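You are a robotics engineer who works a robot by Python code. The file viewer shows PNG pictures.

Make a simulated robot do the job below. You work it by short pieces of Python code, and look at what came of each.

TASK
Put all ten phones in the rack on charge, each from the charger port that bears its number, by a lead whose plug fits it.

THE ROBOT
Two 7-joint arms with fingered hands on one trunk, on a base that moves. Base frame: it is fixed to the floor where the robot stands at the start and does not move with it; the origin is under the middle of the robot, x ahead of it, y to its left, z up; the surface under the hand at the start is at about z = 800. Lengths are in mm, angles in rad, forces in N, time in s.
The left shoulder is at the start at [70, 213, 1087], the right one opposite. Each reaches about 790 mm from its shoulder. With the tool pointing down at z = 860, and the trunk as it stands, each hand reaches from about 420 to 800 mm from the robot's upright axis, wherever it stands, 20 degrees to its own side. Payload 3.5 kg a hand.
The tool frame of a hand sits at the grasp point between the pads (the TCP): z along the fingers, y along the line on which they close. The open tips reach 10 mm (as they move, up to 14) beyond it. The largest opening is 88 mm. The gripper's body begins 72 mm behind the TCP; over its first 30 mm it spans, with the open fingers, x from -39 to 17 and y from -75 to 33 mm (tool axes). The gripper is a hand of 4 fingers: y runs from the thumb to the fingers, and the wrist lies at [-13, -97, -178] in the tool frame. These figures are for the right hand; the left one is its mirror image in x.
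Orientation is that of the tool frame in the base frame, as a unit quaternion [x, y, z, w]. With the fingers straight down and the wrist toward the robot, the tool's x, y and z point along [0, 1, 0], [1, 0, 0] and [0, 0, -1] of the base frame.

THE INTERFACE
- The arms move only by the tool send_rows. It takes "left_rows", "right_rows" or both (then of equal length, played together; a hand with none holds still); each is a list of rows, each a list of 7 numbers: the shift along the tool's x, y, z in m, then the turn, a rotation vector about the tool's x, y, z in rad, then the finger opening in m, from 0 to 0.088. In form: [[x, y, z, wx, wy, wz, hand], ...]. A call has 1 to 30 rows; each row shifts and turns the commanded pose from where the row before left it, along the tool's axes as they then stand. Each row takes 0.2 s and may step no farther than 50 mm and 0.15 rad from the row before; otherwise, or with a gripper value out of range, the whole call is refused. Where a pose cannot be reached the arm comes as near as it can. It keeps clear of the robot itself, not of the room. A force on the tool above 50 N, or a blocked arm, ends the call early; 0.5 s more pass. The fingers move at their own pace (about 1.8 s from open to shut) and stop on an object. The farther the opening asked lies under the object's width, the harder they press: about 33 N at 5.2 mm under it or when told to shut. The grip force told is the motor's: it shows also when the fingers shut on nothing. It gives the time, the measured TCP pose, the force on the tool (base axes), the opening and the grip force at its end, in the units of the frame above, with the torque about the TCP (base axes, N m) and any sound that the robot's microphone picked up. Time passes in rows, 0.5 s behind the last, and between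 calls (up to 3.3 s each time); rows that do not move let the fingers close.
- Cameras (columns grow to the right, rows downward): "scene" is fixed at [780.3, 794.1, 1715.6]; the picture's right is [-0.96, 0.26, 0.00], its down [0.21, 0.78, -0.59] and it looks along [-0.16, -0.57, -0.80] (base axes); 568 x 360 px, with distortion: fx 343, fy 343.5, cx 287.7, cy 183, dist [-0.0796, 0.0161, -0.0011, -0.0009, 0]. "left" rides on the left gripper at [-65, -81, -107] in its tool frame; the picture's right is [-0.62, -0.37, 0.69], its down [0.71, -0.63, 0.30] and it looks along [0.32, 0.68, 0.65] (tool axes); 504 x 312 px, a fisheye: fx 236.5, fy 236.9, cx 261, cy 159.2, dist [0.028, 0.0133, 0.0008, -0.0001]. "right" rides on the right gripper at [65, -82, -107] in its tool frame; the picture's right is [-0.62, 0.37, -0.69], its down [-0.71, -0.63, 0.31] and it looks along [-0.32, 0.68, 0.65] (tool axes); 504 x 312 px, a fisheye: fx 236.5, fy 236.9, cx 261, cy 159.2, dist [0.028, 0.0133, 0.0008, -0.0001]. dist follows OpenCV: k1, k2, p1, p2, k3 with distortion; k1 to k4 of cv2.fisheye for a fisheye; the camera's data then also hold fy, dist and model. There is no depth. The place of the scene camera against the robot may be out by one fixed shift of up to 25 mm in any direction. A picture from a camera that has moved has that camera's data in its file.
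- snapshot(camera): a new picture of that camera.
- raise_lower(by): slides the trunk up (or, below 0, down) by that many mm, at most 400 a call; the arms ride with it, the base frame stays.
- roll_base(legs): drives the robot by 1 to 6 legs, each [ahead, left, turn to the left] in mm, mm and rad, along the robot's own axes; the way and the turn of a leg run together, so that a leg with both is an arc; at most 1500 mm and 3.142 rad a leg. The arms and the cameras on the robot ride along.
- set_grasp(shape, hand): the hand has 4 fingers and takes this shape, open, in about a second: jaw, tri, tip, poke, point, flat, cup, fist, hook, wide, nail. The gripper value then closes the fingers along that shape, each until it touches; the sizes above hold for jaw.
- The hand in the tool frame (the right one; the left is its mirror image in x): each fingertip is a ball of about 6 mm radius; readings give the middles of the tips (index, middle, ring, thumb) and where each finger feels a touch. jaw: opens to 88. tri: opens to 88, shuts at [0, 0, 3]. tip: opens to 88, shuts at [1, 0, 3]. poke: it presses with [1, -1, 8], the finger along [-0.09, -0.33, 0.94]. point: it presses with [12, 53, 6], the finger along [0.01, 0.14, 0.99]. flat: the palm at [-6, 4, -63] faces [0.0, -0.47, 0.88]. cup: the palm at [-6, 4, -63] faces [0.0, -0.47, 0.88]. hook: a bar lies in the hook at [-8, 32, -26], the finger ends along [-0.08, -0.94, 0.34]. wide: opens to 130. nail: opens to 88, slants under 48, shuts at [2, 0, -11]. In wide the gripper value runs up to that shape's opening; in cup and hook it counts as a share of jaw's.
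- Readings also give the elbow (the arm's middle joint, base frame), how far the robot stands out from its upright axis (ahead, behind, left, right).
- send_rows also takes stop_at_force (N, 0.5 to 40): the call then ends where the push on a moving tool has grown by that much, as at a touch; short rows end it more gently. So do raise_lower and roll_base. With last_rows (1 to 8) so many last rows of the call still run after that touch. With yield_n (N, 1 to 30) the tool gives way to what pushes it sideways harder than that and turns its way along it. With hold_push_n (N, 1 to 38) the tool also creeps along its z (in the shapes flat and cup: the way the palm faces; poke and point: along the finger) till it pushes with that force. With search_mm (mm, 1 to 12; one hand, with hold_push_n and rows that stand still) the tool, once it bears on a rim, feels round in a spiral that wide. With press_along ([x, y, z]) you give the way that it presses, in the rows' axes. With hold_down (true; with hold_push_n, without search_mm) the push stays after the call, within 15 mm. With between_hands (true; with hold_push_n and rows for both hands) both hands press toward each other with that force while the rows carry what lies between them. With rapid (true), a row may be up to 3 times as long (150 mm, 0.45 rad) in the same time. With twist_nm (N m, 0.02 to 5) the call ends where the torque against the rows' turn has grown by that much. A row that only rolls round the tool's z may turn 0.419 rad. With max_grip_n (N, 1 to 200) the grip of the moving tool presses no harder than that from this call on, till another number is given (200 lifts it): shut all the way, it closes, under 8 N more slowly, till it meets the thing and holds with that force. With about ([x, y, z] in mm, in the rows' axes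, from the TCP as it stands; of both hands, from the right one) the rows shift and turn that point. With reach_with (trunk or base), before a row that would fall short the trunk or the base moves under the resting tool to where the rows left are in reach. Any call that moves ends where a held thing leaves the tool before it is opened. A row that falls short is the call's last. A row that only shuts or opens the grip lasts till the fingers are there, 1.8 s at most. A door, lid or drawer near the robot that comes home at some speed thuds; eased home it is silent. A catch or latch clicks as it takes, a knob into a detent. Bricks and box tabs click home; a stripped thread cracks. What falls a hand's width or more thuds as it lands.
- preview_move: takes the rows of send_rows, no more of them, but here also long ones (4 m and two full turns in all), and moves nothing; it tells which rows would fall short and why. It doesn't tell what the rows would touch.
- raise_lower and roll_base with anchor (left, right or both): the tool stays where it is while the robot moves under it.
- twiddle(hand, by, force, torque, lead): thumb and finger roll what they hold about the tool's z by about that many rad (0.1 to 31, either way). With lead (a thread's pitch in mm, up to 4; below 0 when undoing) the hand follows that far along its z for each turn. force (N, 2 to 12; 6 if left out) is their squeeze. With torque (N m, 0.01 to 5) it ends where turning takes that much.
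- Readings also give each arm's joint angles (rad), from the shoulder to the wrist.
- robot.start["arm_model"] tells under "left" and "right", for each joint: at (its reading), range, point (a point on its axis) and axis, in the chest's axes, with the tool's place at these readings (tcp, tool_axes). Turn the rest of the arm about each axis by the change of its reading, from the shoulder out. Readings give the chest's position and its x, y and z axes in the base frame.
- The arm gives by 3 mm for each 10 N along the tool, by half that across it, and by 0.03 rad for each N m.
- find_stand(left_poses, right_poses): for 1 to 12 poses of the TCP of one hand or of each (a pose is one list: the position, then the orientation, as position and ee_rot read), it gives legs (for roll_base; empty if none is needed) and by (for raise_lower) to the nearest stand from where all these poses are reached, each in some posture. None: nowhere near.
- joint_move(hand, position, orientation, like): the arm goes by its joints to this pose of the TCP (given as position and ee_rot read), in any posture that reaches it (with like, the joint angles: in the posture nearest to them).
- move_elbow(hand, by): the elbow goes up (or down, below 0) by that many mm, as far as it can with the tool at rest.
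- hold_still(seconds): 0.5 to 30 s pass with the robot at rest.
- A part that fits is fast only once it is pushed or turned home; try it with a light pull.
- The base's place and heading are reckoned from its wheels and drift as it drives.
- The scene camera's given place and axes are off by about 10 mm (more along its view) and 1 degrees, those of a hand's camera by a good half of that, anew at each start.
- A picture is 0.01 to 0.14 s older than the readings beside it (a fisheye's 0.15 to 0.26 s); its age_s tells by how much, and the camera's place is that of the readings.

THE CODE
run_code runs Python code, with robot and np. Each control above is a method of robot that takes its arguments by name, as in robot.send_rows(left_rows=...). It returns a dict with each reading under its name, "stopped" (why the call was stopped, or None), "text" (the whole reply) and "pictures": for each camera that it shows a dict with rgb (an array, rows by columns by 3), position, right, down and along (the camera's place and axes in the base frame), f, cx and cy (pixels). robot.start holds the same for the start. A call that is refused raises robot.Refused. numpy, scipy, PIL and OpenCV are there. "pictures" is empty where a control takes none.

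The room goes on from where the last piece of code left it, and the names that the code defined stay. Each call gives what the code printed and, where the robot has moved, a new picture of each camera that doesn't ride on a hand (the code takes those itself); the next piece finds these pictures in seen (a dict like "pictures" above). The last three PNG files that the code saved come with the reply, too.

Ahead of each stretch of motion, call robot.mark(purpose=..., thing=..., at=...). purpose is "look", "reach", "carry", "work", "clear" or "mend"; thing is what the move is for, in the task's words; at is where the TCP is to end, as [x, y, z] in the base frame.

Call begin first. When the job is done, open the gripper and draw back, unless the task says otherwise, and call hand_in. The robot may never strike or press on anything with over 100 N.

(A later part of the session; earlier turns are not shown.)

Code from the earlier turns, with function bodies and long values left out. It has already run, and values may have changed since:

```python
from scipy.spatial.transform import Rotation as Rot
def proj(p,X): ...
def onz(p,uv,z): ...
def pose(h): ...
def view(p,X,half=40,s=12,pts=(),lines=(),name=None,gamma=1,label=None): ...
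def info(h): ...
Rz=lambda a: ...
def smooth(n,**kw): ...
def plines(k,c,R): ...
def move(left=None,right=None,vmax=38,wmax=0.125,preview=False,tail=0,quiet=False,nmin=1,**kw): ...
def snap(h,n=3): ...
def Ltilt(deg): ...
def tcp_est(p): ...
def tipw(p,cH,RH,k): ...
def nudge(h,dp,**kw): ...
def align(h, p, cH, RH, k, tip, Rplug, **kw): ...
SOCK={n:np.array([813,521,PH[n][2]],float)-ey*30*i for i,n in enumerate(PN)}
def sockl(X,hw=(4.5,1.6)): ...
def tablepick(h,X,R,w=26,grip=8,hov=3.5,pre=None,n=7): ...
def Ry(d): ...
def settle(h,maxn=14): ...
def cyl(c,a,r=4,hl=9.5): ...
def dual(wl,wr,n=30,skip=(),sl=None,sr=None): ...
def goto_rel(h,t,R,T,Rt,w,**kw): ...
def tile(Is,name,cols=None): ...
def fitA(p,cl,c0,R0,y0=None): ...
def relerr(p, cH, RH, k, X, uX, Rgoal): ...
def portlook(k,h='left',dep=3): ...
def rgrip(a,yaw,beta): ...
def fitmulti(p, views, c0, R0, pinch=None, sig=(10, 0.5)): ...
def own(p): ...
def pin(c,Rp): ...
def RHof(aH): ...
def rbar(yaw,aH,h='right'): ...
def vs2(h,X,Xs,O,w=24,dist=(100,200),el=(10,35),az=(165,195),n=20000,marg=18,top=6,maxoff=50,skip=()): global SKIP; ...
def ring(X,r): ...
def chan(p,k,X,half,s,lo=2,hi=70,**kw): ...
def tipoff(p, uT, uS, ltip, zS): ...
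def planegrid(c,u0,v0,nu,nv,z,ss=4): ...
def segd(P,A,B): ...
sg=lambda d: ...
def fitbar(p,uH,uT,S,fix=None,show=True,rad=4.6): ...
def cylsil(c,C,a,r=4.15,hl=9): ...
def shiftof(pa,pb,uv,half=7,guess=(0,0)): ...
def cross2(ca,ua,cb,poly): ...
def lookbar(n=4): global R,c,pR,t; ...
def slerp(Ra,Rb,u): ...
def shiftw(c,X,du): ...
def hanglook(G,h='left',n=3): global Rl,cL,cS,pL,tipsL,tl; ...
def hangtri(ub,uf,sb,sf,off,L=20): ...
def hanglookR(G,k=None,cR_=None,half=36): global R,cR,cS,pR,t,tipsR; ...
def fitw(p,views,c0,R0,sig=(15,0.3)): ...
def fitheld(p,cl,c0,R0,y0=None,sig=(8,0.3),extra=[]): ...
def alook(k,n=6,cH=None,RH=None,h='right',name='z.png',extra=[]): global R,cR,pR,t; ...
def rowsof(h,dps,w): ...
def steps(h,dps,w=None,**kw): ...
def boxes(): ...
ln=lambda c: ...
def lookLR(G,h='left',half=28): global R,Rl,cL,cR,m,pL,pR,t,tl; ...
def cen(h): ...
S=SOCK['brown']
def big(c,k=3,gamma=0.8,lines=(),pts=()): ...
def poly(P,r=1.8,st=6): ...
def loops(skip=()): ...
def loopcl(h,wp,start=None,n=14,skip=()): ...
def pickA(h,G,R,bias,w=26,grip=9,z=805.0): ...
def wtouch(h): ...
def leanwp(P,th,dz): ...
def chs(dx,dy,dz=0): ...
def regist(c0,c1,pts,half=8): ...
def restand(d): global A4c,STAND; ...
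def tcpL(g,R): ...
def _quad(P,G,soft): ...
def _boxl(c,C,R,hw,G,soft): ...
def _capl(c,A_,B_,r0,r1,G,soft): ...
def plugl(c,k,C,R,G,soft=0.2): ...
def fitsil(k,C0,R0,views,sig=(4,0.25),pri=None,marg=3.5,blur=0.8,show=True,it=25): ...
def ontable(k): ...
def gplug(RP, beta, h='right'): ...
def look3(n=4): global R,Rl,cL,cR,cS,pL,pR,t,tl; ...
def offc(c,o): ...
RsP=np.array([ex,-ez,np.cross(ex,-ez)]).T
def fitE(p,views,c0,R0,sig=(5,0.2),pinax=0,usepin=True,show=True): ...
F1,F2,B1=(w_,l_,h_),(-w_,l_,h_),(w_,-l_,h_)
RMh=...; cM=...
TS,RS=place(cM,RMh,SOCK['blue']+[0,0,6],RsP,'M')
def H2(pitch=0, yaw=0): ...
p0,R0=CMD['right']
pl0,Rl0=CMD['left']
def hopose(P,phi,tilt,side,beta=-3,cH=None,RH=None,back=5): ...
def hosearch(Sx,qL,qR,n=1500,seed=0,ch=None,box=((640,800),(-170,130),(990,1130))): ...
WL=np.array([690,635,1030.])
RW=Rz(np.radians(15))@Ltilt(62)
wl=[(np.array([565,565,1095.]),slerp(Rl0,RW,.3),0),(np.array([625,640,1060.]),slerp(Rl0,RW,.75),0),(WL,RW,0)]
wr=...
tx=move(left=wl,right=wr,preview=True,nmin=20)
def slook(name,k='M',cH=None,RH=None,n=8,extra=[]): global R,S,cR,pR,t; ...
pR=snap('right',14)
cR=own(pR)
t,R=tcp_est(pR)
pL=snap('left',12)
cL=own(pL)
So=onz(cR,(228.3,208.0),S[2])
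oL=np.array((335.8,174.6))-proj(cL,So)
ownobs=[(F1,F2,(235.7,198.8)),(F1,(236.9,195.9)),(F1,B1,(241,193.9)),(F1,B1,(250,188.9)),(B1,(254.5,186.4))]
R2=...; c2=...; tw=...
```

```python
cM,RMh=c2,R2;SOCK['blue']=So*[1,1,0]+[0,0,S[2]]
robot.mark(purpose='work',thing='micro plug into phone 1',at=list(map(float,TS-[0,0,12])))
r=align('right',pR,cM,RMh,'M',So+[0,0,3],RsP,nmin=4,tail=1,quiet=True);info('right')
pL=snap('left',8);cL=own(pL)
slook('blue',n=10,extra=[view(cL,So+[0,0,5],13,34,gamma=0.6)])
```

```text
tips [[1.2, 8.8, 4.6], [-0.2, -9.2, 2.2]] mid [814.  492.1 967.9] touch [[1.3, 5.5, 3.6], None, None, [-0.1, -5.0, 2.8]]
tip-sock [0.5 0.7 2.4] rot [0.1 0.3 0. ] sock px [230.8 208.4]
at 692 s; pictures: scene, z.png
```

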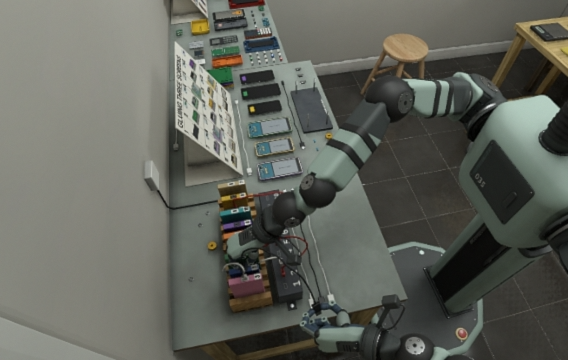

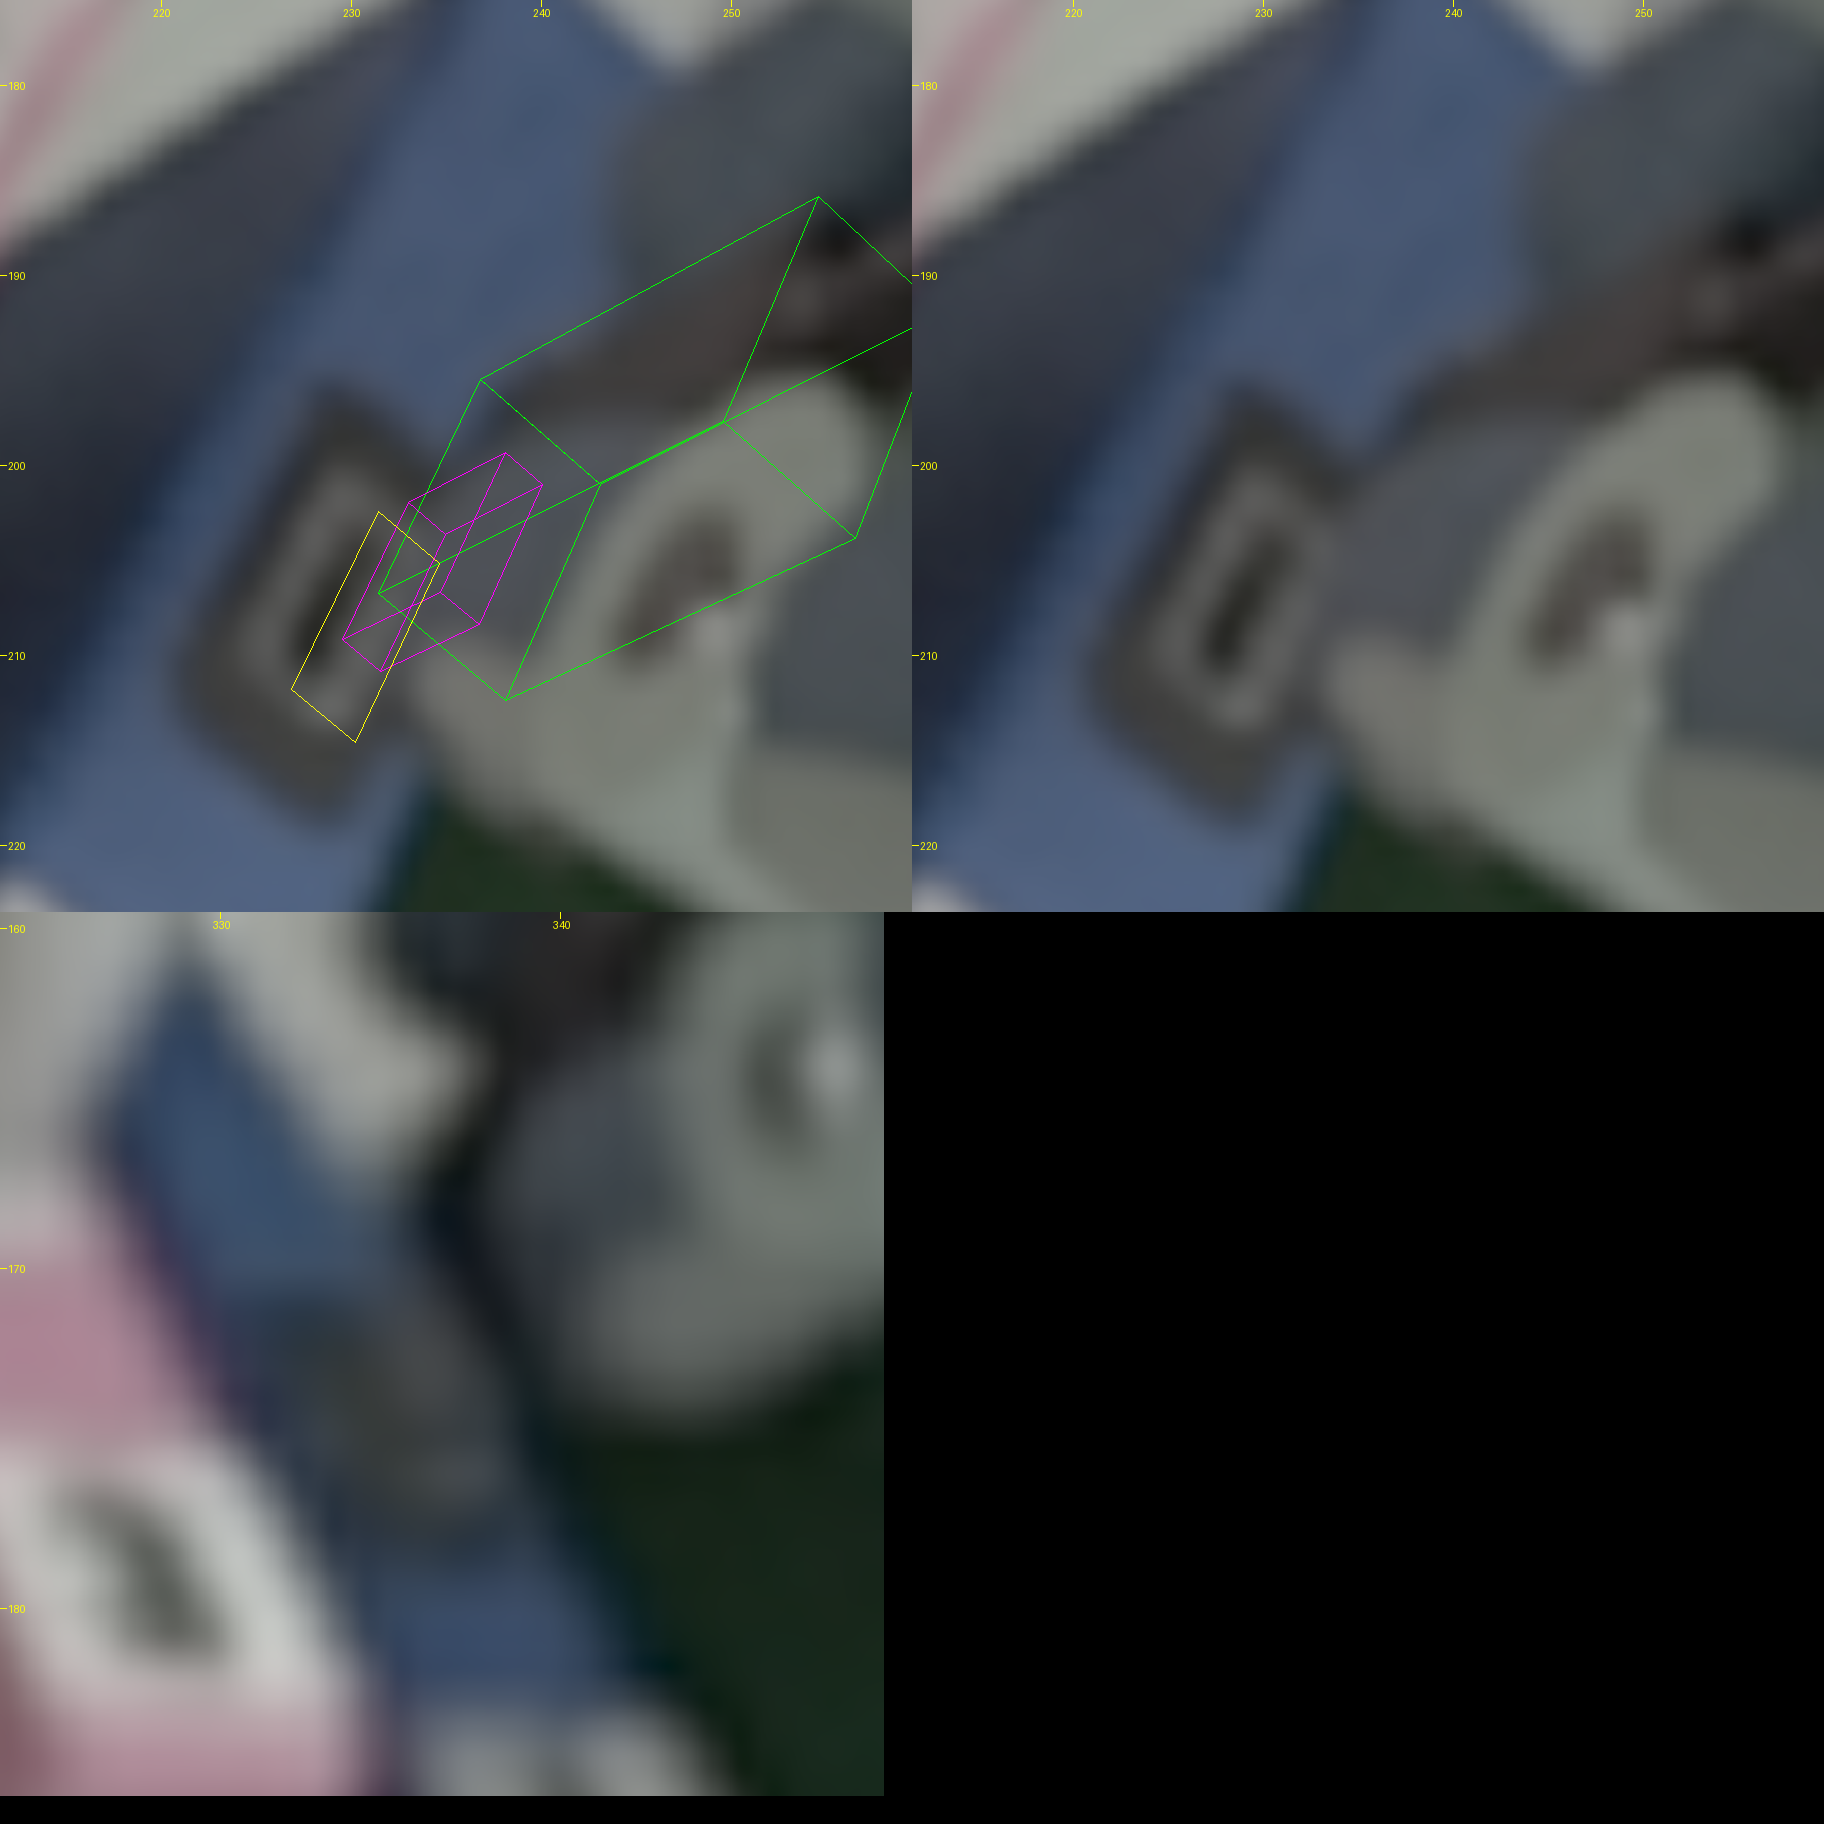

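```python
So=onz(cR,(229.1,207.4),S[2]);tw,Rw=tipw(pR,cM,RMh,'M');d=So-tw;print(d);z0=t[2]
r=nudge('right',[d[0],d[1],-0.8],nmin=1,quiet=True)
r=nudge('right',[0,0,-6.5],nmin=4,stop_at_force=3.0);info('right')
pL=snap('left',8);cL=own(pL);SOCK['blue']=So*[1,1,0]+[0,0,S[2]]
slook('blue',n=8,extra=[view(cL,So+[0,0,5],13,34,gamma=0.6)]);print('down',z0-t[2])
```

```text
[-0.682  0.85  -2.357]
t 694.1 stopped=stopped in row 4 (right hand): the force on the tool changed by as much as was asked; the commanded pose now lies on the row's line, as far along as the tool got
 right p=[812.5, 491.8, 968.6] F=[1.0, 0.8, 0.3] w=5.7 g=9.6 q=[ 2.01 -0.13  0.58  1.06  0.56 -0.11 -0.05]
   touch [[1.0, 6.4, 2.4], None, None, [0.4, -5.3, 1.7]]
  err right [-2.   1.1  5.2] [-0.2  0.2  0.1]
  tips [[1.2, 8.8, 4.6], [-0.2, -9.2, 2.2]] mid [812.7 492.6 965.3] touch [[1.0, 6.4, 2.4], None, None, [0.4, -5.3, 1.7]]
tip-sock [-0.2  0.4 -0.9] rot [ 0.1  0.3 -0. ] sock px [233.7 206.1]
down 3.304531669169137
at 694 s; pictures: scene, z.png
```

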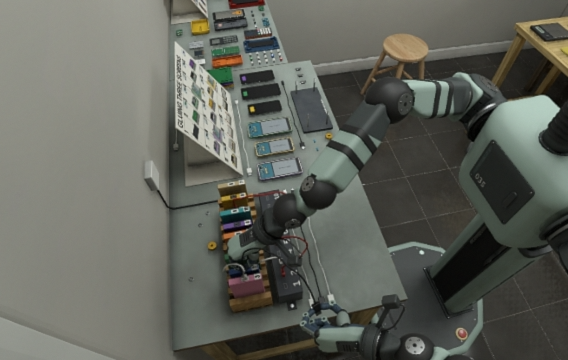

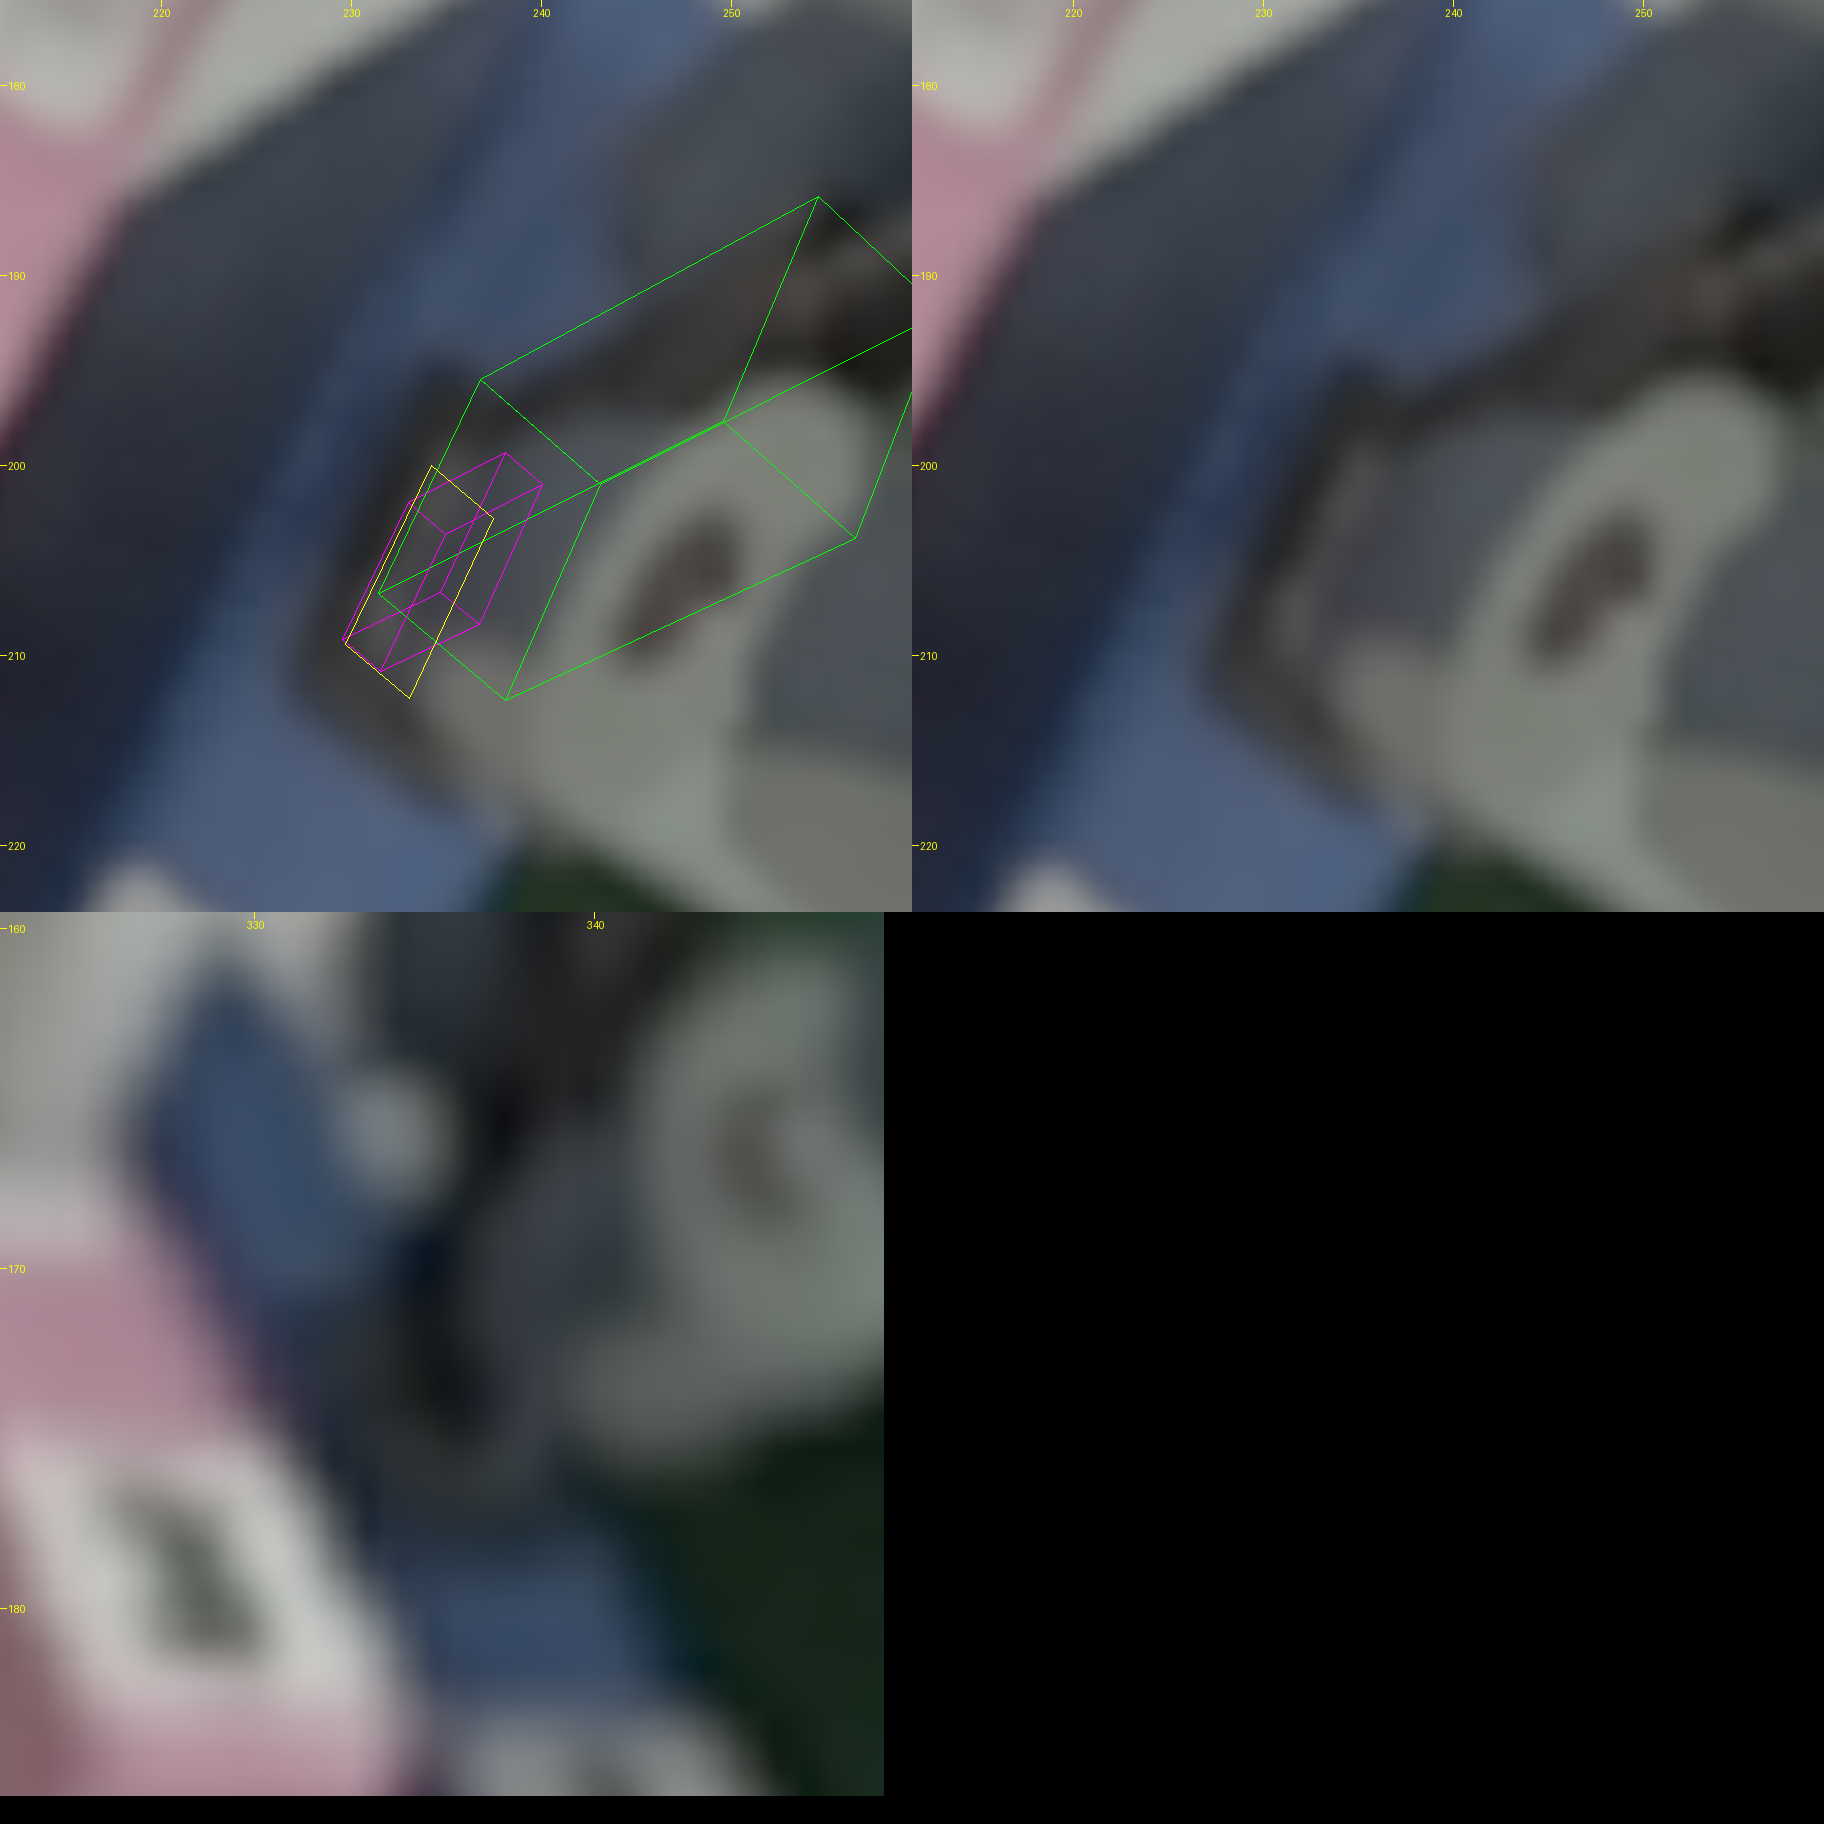

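```python
r=steps('right',[[0,-0.15,-2],[0,-0.15,-2],[0,-0.15,-2],[0,0,0]],0,max_grip_n=10)
pL=snap('left',6);cL=own(pL)
slook('blue',n=6,extra=[view(cL,So+[0,0,5],13,34,gamma=0.6)]);print('down',z0-t[2])
```

```text
t 694.9 stopped=None
 right p=[812.7, 492.1, 965.4] F=[-0.1, 1.2, 6.8] w=5.7 g=10.2 q=[ 2.   -0.12  0.58  1.06  0.56 -0.1  -0.05]
   touch [[-0.2, 5.5, 2.7], None, None, [-0.3, -5.7, 2.1]]
  tips [[1.2, 8.8, 4.6], [-0.2, -9.2, 2.2]] mid [812.9 492.9 962.1] touch [[-0.2, 5.5, 2.7], None, None, [-0.3, -5.7, 2.1]]
tip-sock [-0.3  0.5 -3.6] rot [ 0.2  0.1 -0. ] sock px [236.2 204.9]
down 6.00482010717792
at 695 s; pictures: scene, z.png
```

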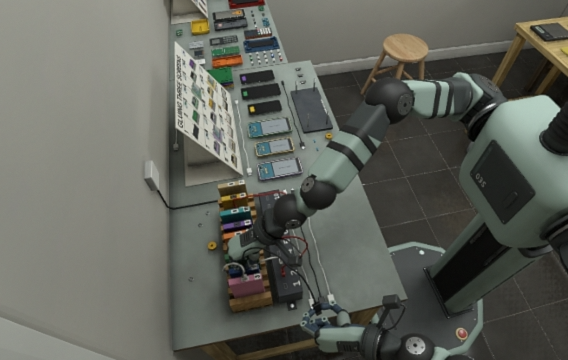

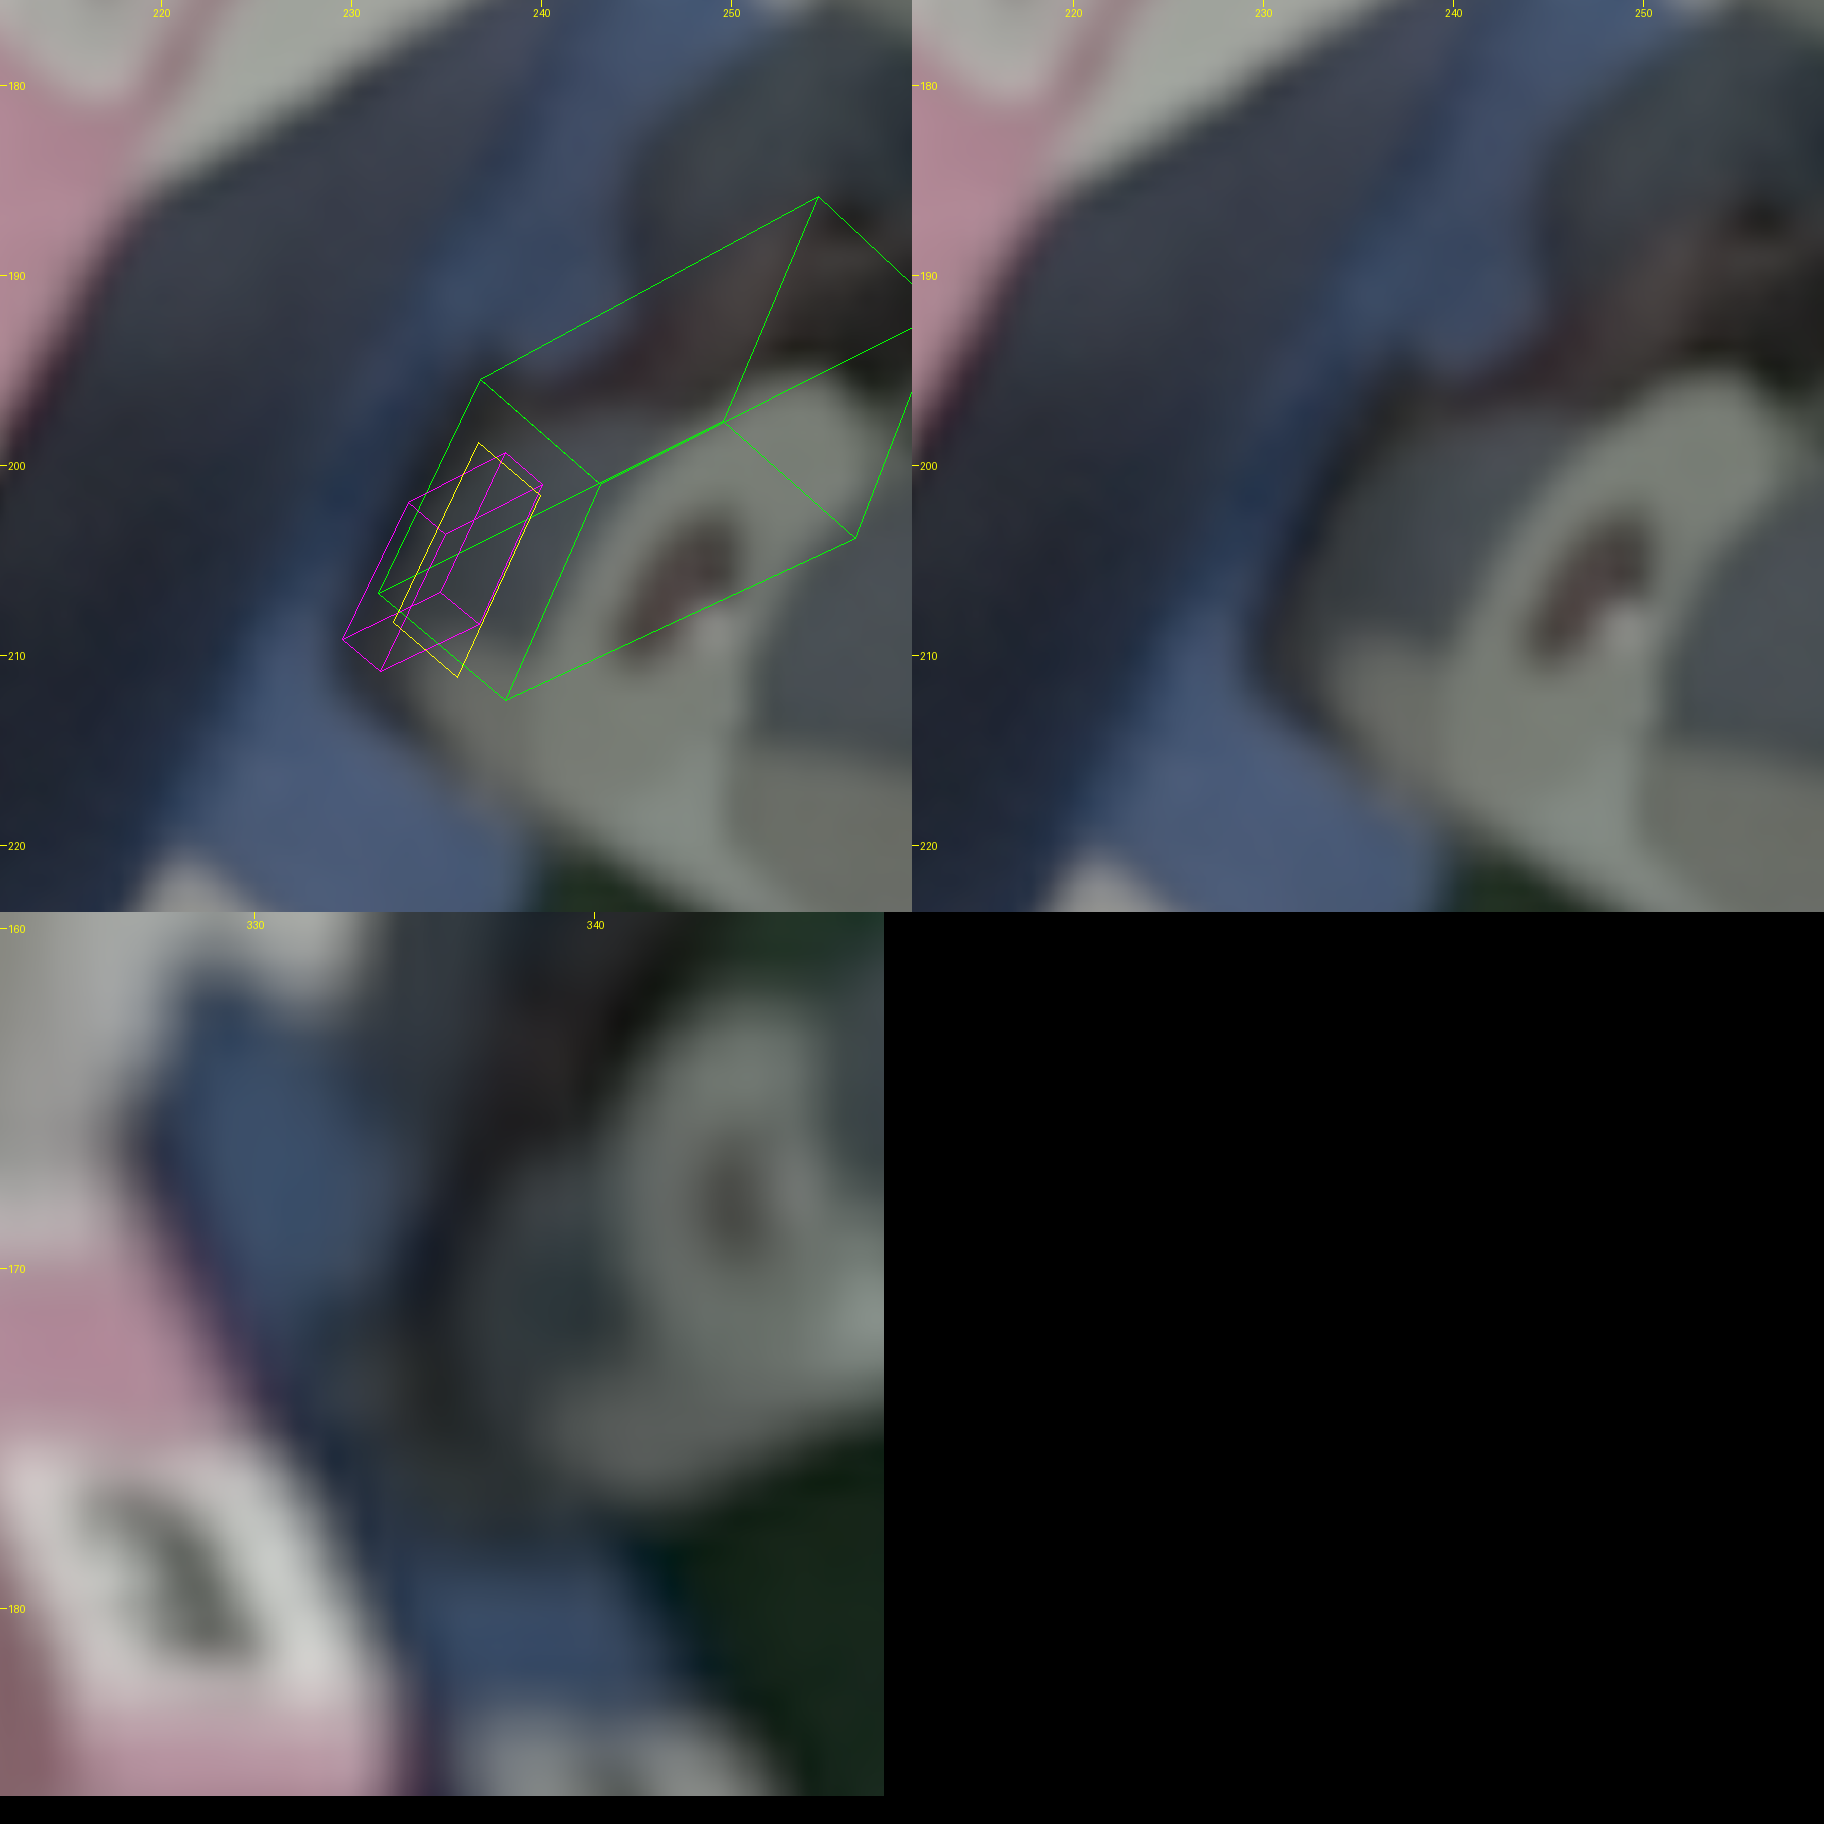

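```python
import inspect
print(pose('right'),pose('left'),z0,cM,RMh)
```

```text
(array([812.7, 492.1, 965.4]), array([[ 0.057,  0.992,  0.117],
       [ 0.994, -0.067,  0.085],
       [ 0.092,  0.111, -0.989]])) (array([ 688.1,  634.6, 1029.2]), array([[-0.1  ,  0.977,  0.189],
       [ 0.46 ,  0.214, -0.862],
       [-0.882,  0.001, -0.471]])) 971.4826840676549 [-1.264 -0.07   5.761] [[ 0.019 -0.089  0.996]
 [ 0.993 -0.113 -0.029]
 [ 0.116  0.99   0.086]]
at 695 s; pictures: none, as the robot has not moved
```

```python
robot.mark(purpose='work',thing='small plug of the lead into phone 1',at=[812.7,492,961])
r=steps('right',[[0,-0.15,-2],[0,-0.15,-2],[0,0,0]],0,max_grip_n=10)
print(r.get('heard'),r['text'][:900])
slook('blue')
```

```text
t 695.6 stopped=None
 right p=[813.2, 492.9, 965.3] F=[-0.4, 1.8, 9.3] w=5.8 g=9.7 q=[ 2.   -0.13  0.58  1.05  0.56 -0.1  -0.05]
   touch [[1.6, 5.7, 2.2], None, None, [-0.6, -5.1, 2.5]]
  tips [[1.2, 9.5, 3.3], [-0.2, -9.2, 2.2]] mid [813.7 493.6 962.6] touch [[1.6, 5.7, 2.2], None, None, [-0.6, -5.1, 2.5]]
None t: 695.6
left_position: [687.7, 634.5, 1029.4]
left_ee_rot: [0.538, 0.668, -0.322, 0.401]
left_contact_force: [0.2, 0.2, 0.2]
left_wrist_torque: [0.02, 0.02, 0.02]
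left_width: 11.3
left_grip_force: 7.1
left_shape: nail
left_fingertips: [[-3.1, 10.3, -10.9], [7.3, -2.1, -49.6], [21.6, -3.1, -55.0], [-2.7, -13.5, -12.1]]
left_touch: [[-1.3, 5.8, -8.9], -, -, [-1.2, -10.4, -11.0]]
left_joint angles: [2.058, 0.951, 0.752, 1.969, -0.059, 0.218, -0.11]
left_elbow: [365.3, 954.5, 1231.6]
right_position: [813.2, 492.9, 965.3]
right_ee_rot: [0.727, 0.683, 0.074, 0.009]
right_contact_force: [-0.4, 1.8, 9.3]
right_wrist_torque: [-0.01, 0.03, -0.01]
right_width: 5.8
right_grip_force: 9.7
right_shape: tip
right_fingertips: [[1.2, 9.5, 3.3], [-7.5, -2.0, -49.0], [-21.3, -3.2, -56.0], [-0.2, -9.2, 2.2]]
right_touch: [[1.6, 5.7, 2.2], -, -, [-0.6, -5.1, 2.5]]
right_joint angles: [1.998, -0.126, 0.576, 1
tip-sock [ 0.2  1.1 -4.7] rot [ 0.4 -0.1 -0. ] sock px [237.5 205.5]
at 696 s; pictures: scene, z.png
```

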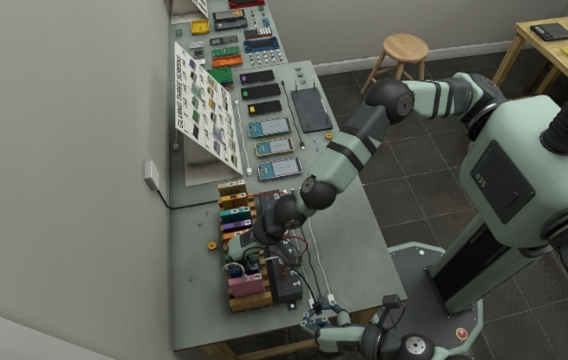

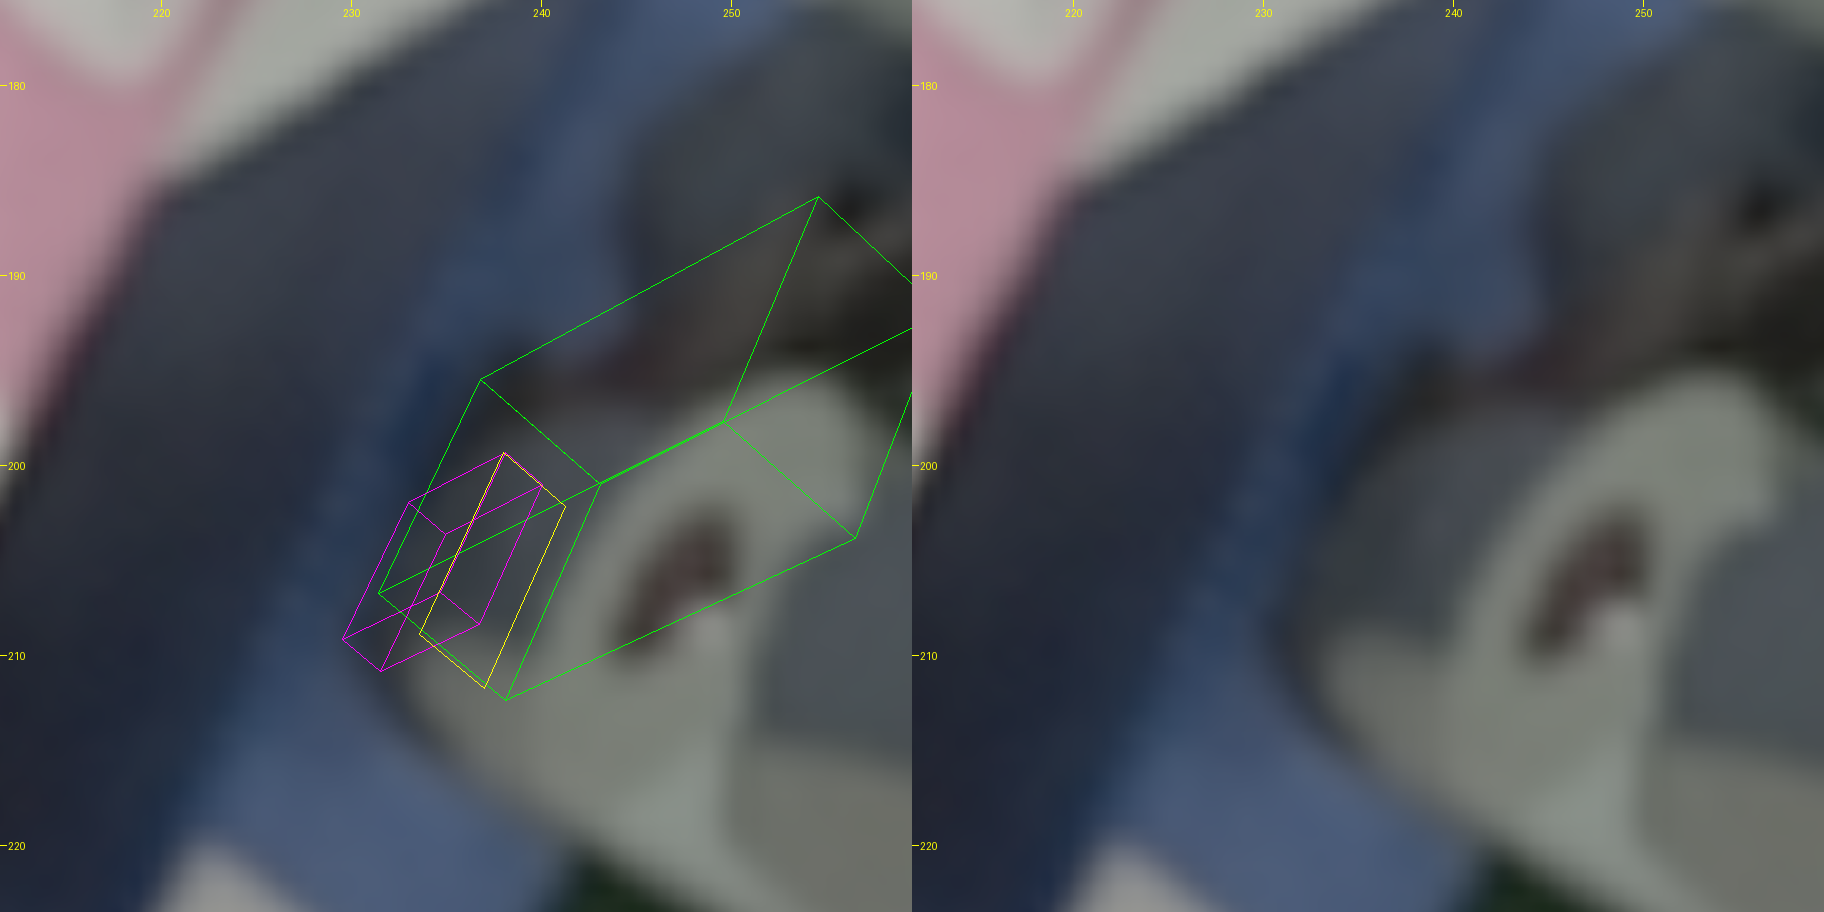

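```python
r=steps('right',[[0,-0.15,-1.7],[0,-0.15,-1.7],[0,0,0]],0,max_grip_n=10)
print(r.get('heard'))
slook('blue')
```

```text
t 696.3 stopped=None
 right p=[813.5, 491.1, 962.7] F=[-0.4, 0.7, 9.9] w=5.8 g=9.8 q=[ 1.99 -0.13  0.57  1.05  0.55 -0.09 -0.05]
   touch [[1.0, 6.4, 2.5], None, None, [0.4, -4.7, 3.7]]
 heard: snap
  tips [[1.2, 9.5, 3.3], [-0.2, -9.2, 2.2]] mid [814.  491.8 960. ] touch [[1.0, 6.4, 2.5], None, None, [0.4, -4.7, 3.7]]
snap
tip-sock [ 0.7  0.4 -7. ] rot [ 0.3 -0.2 -0.1] sock px [238.6 204.3]
at 696 s; pictures: scene, z.png
```

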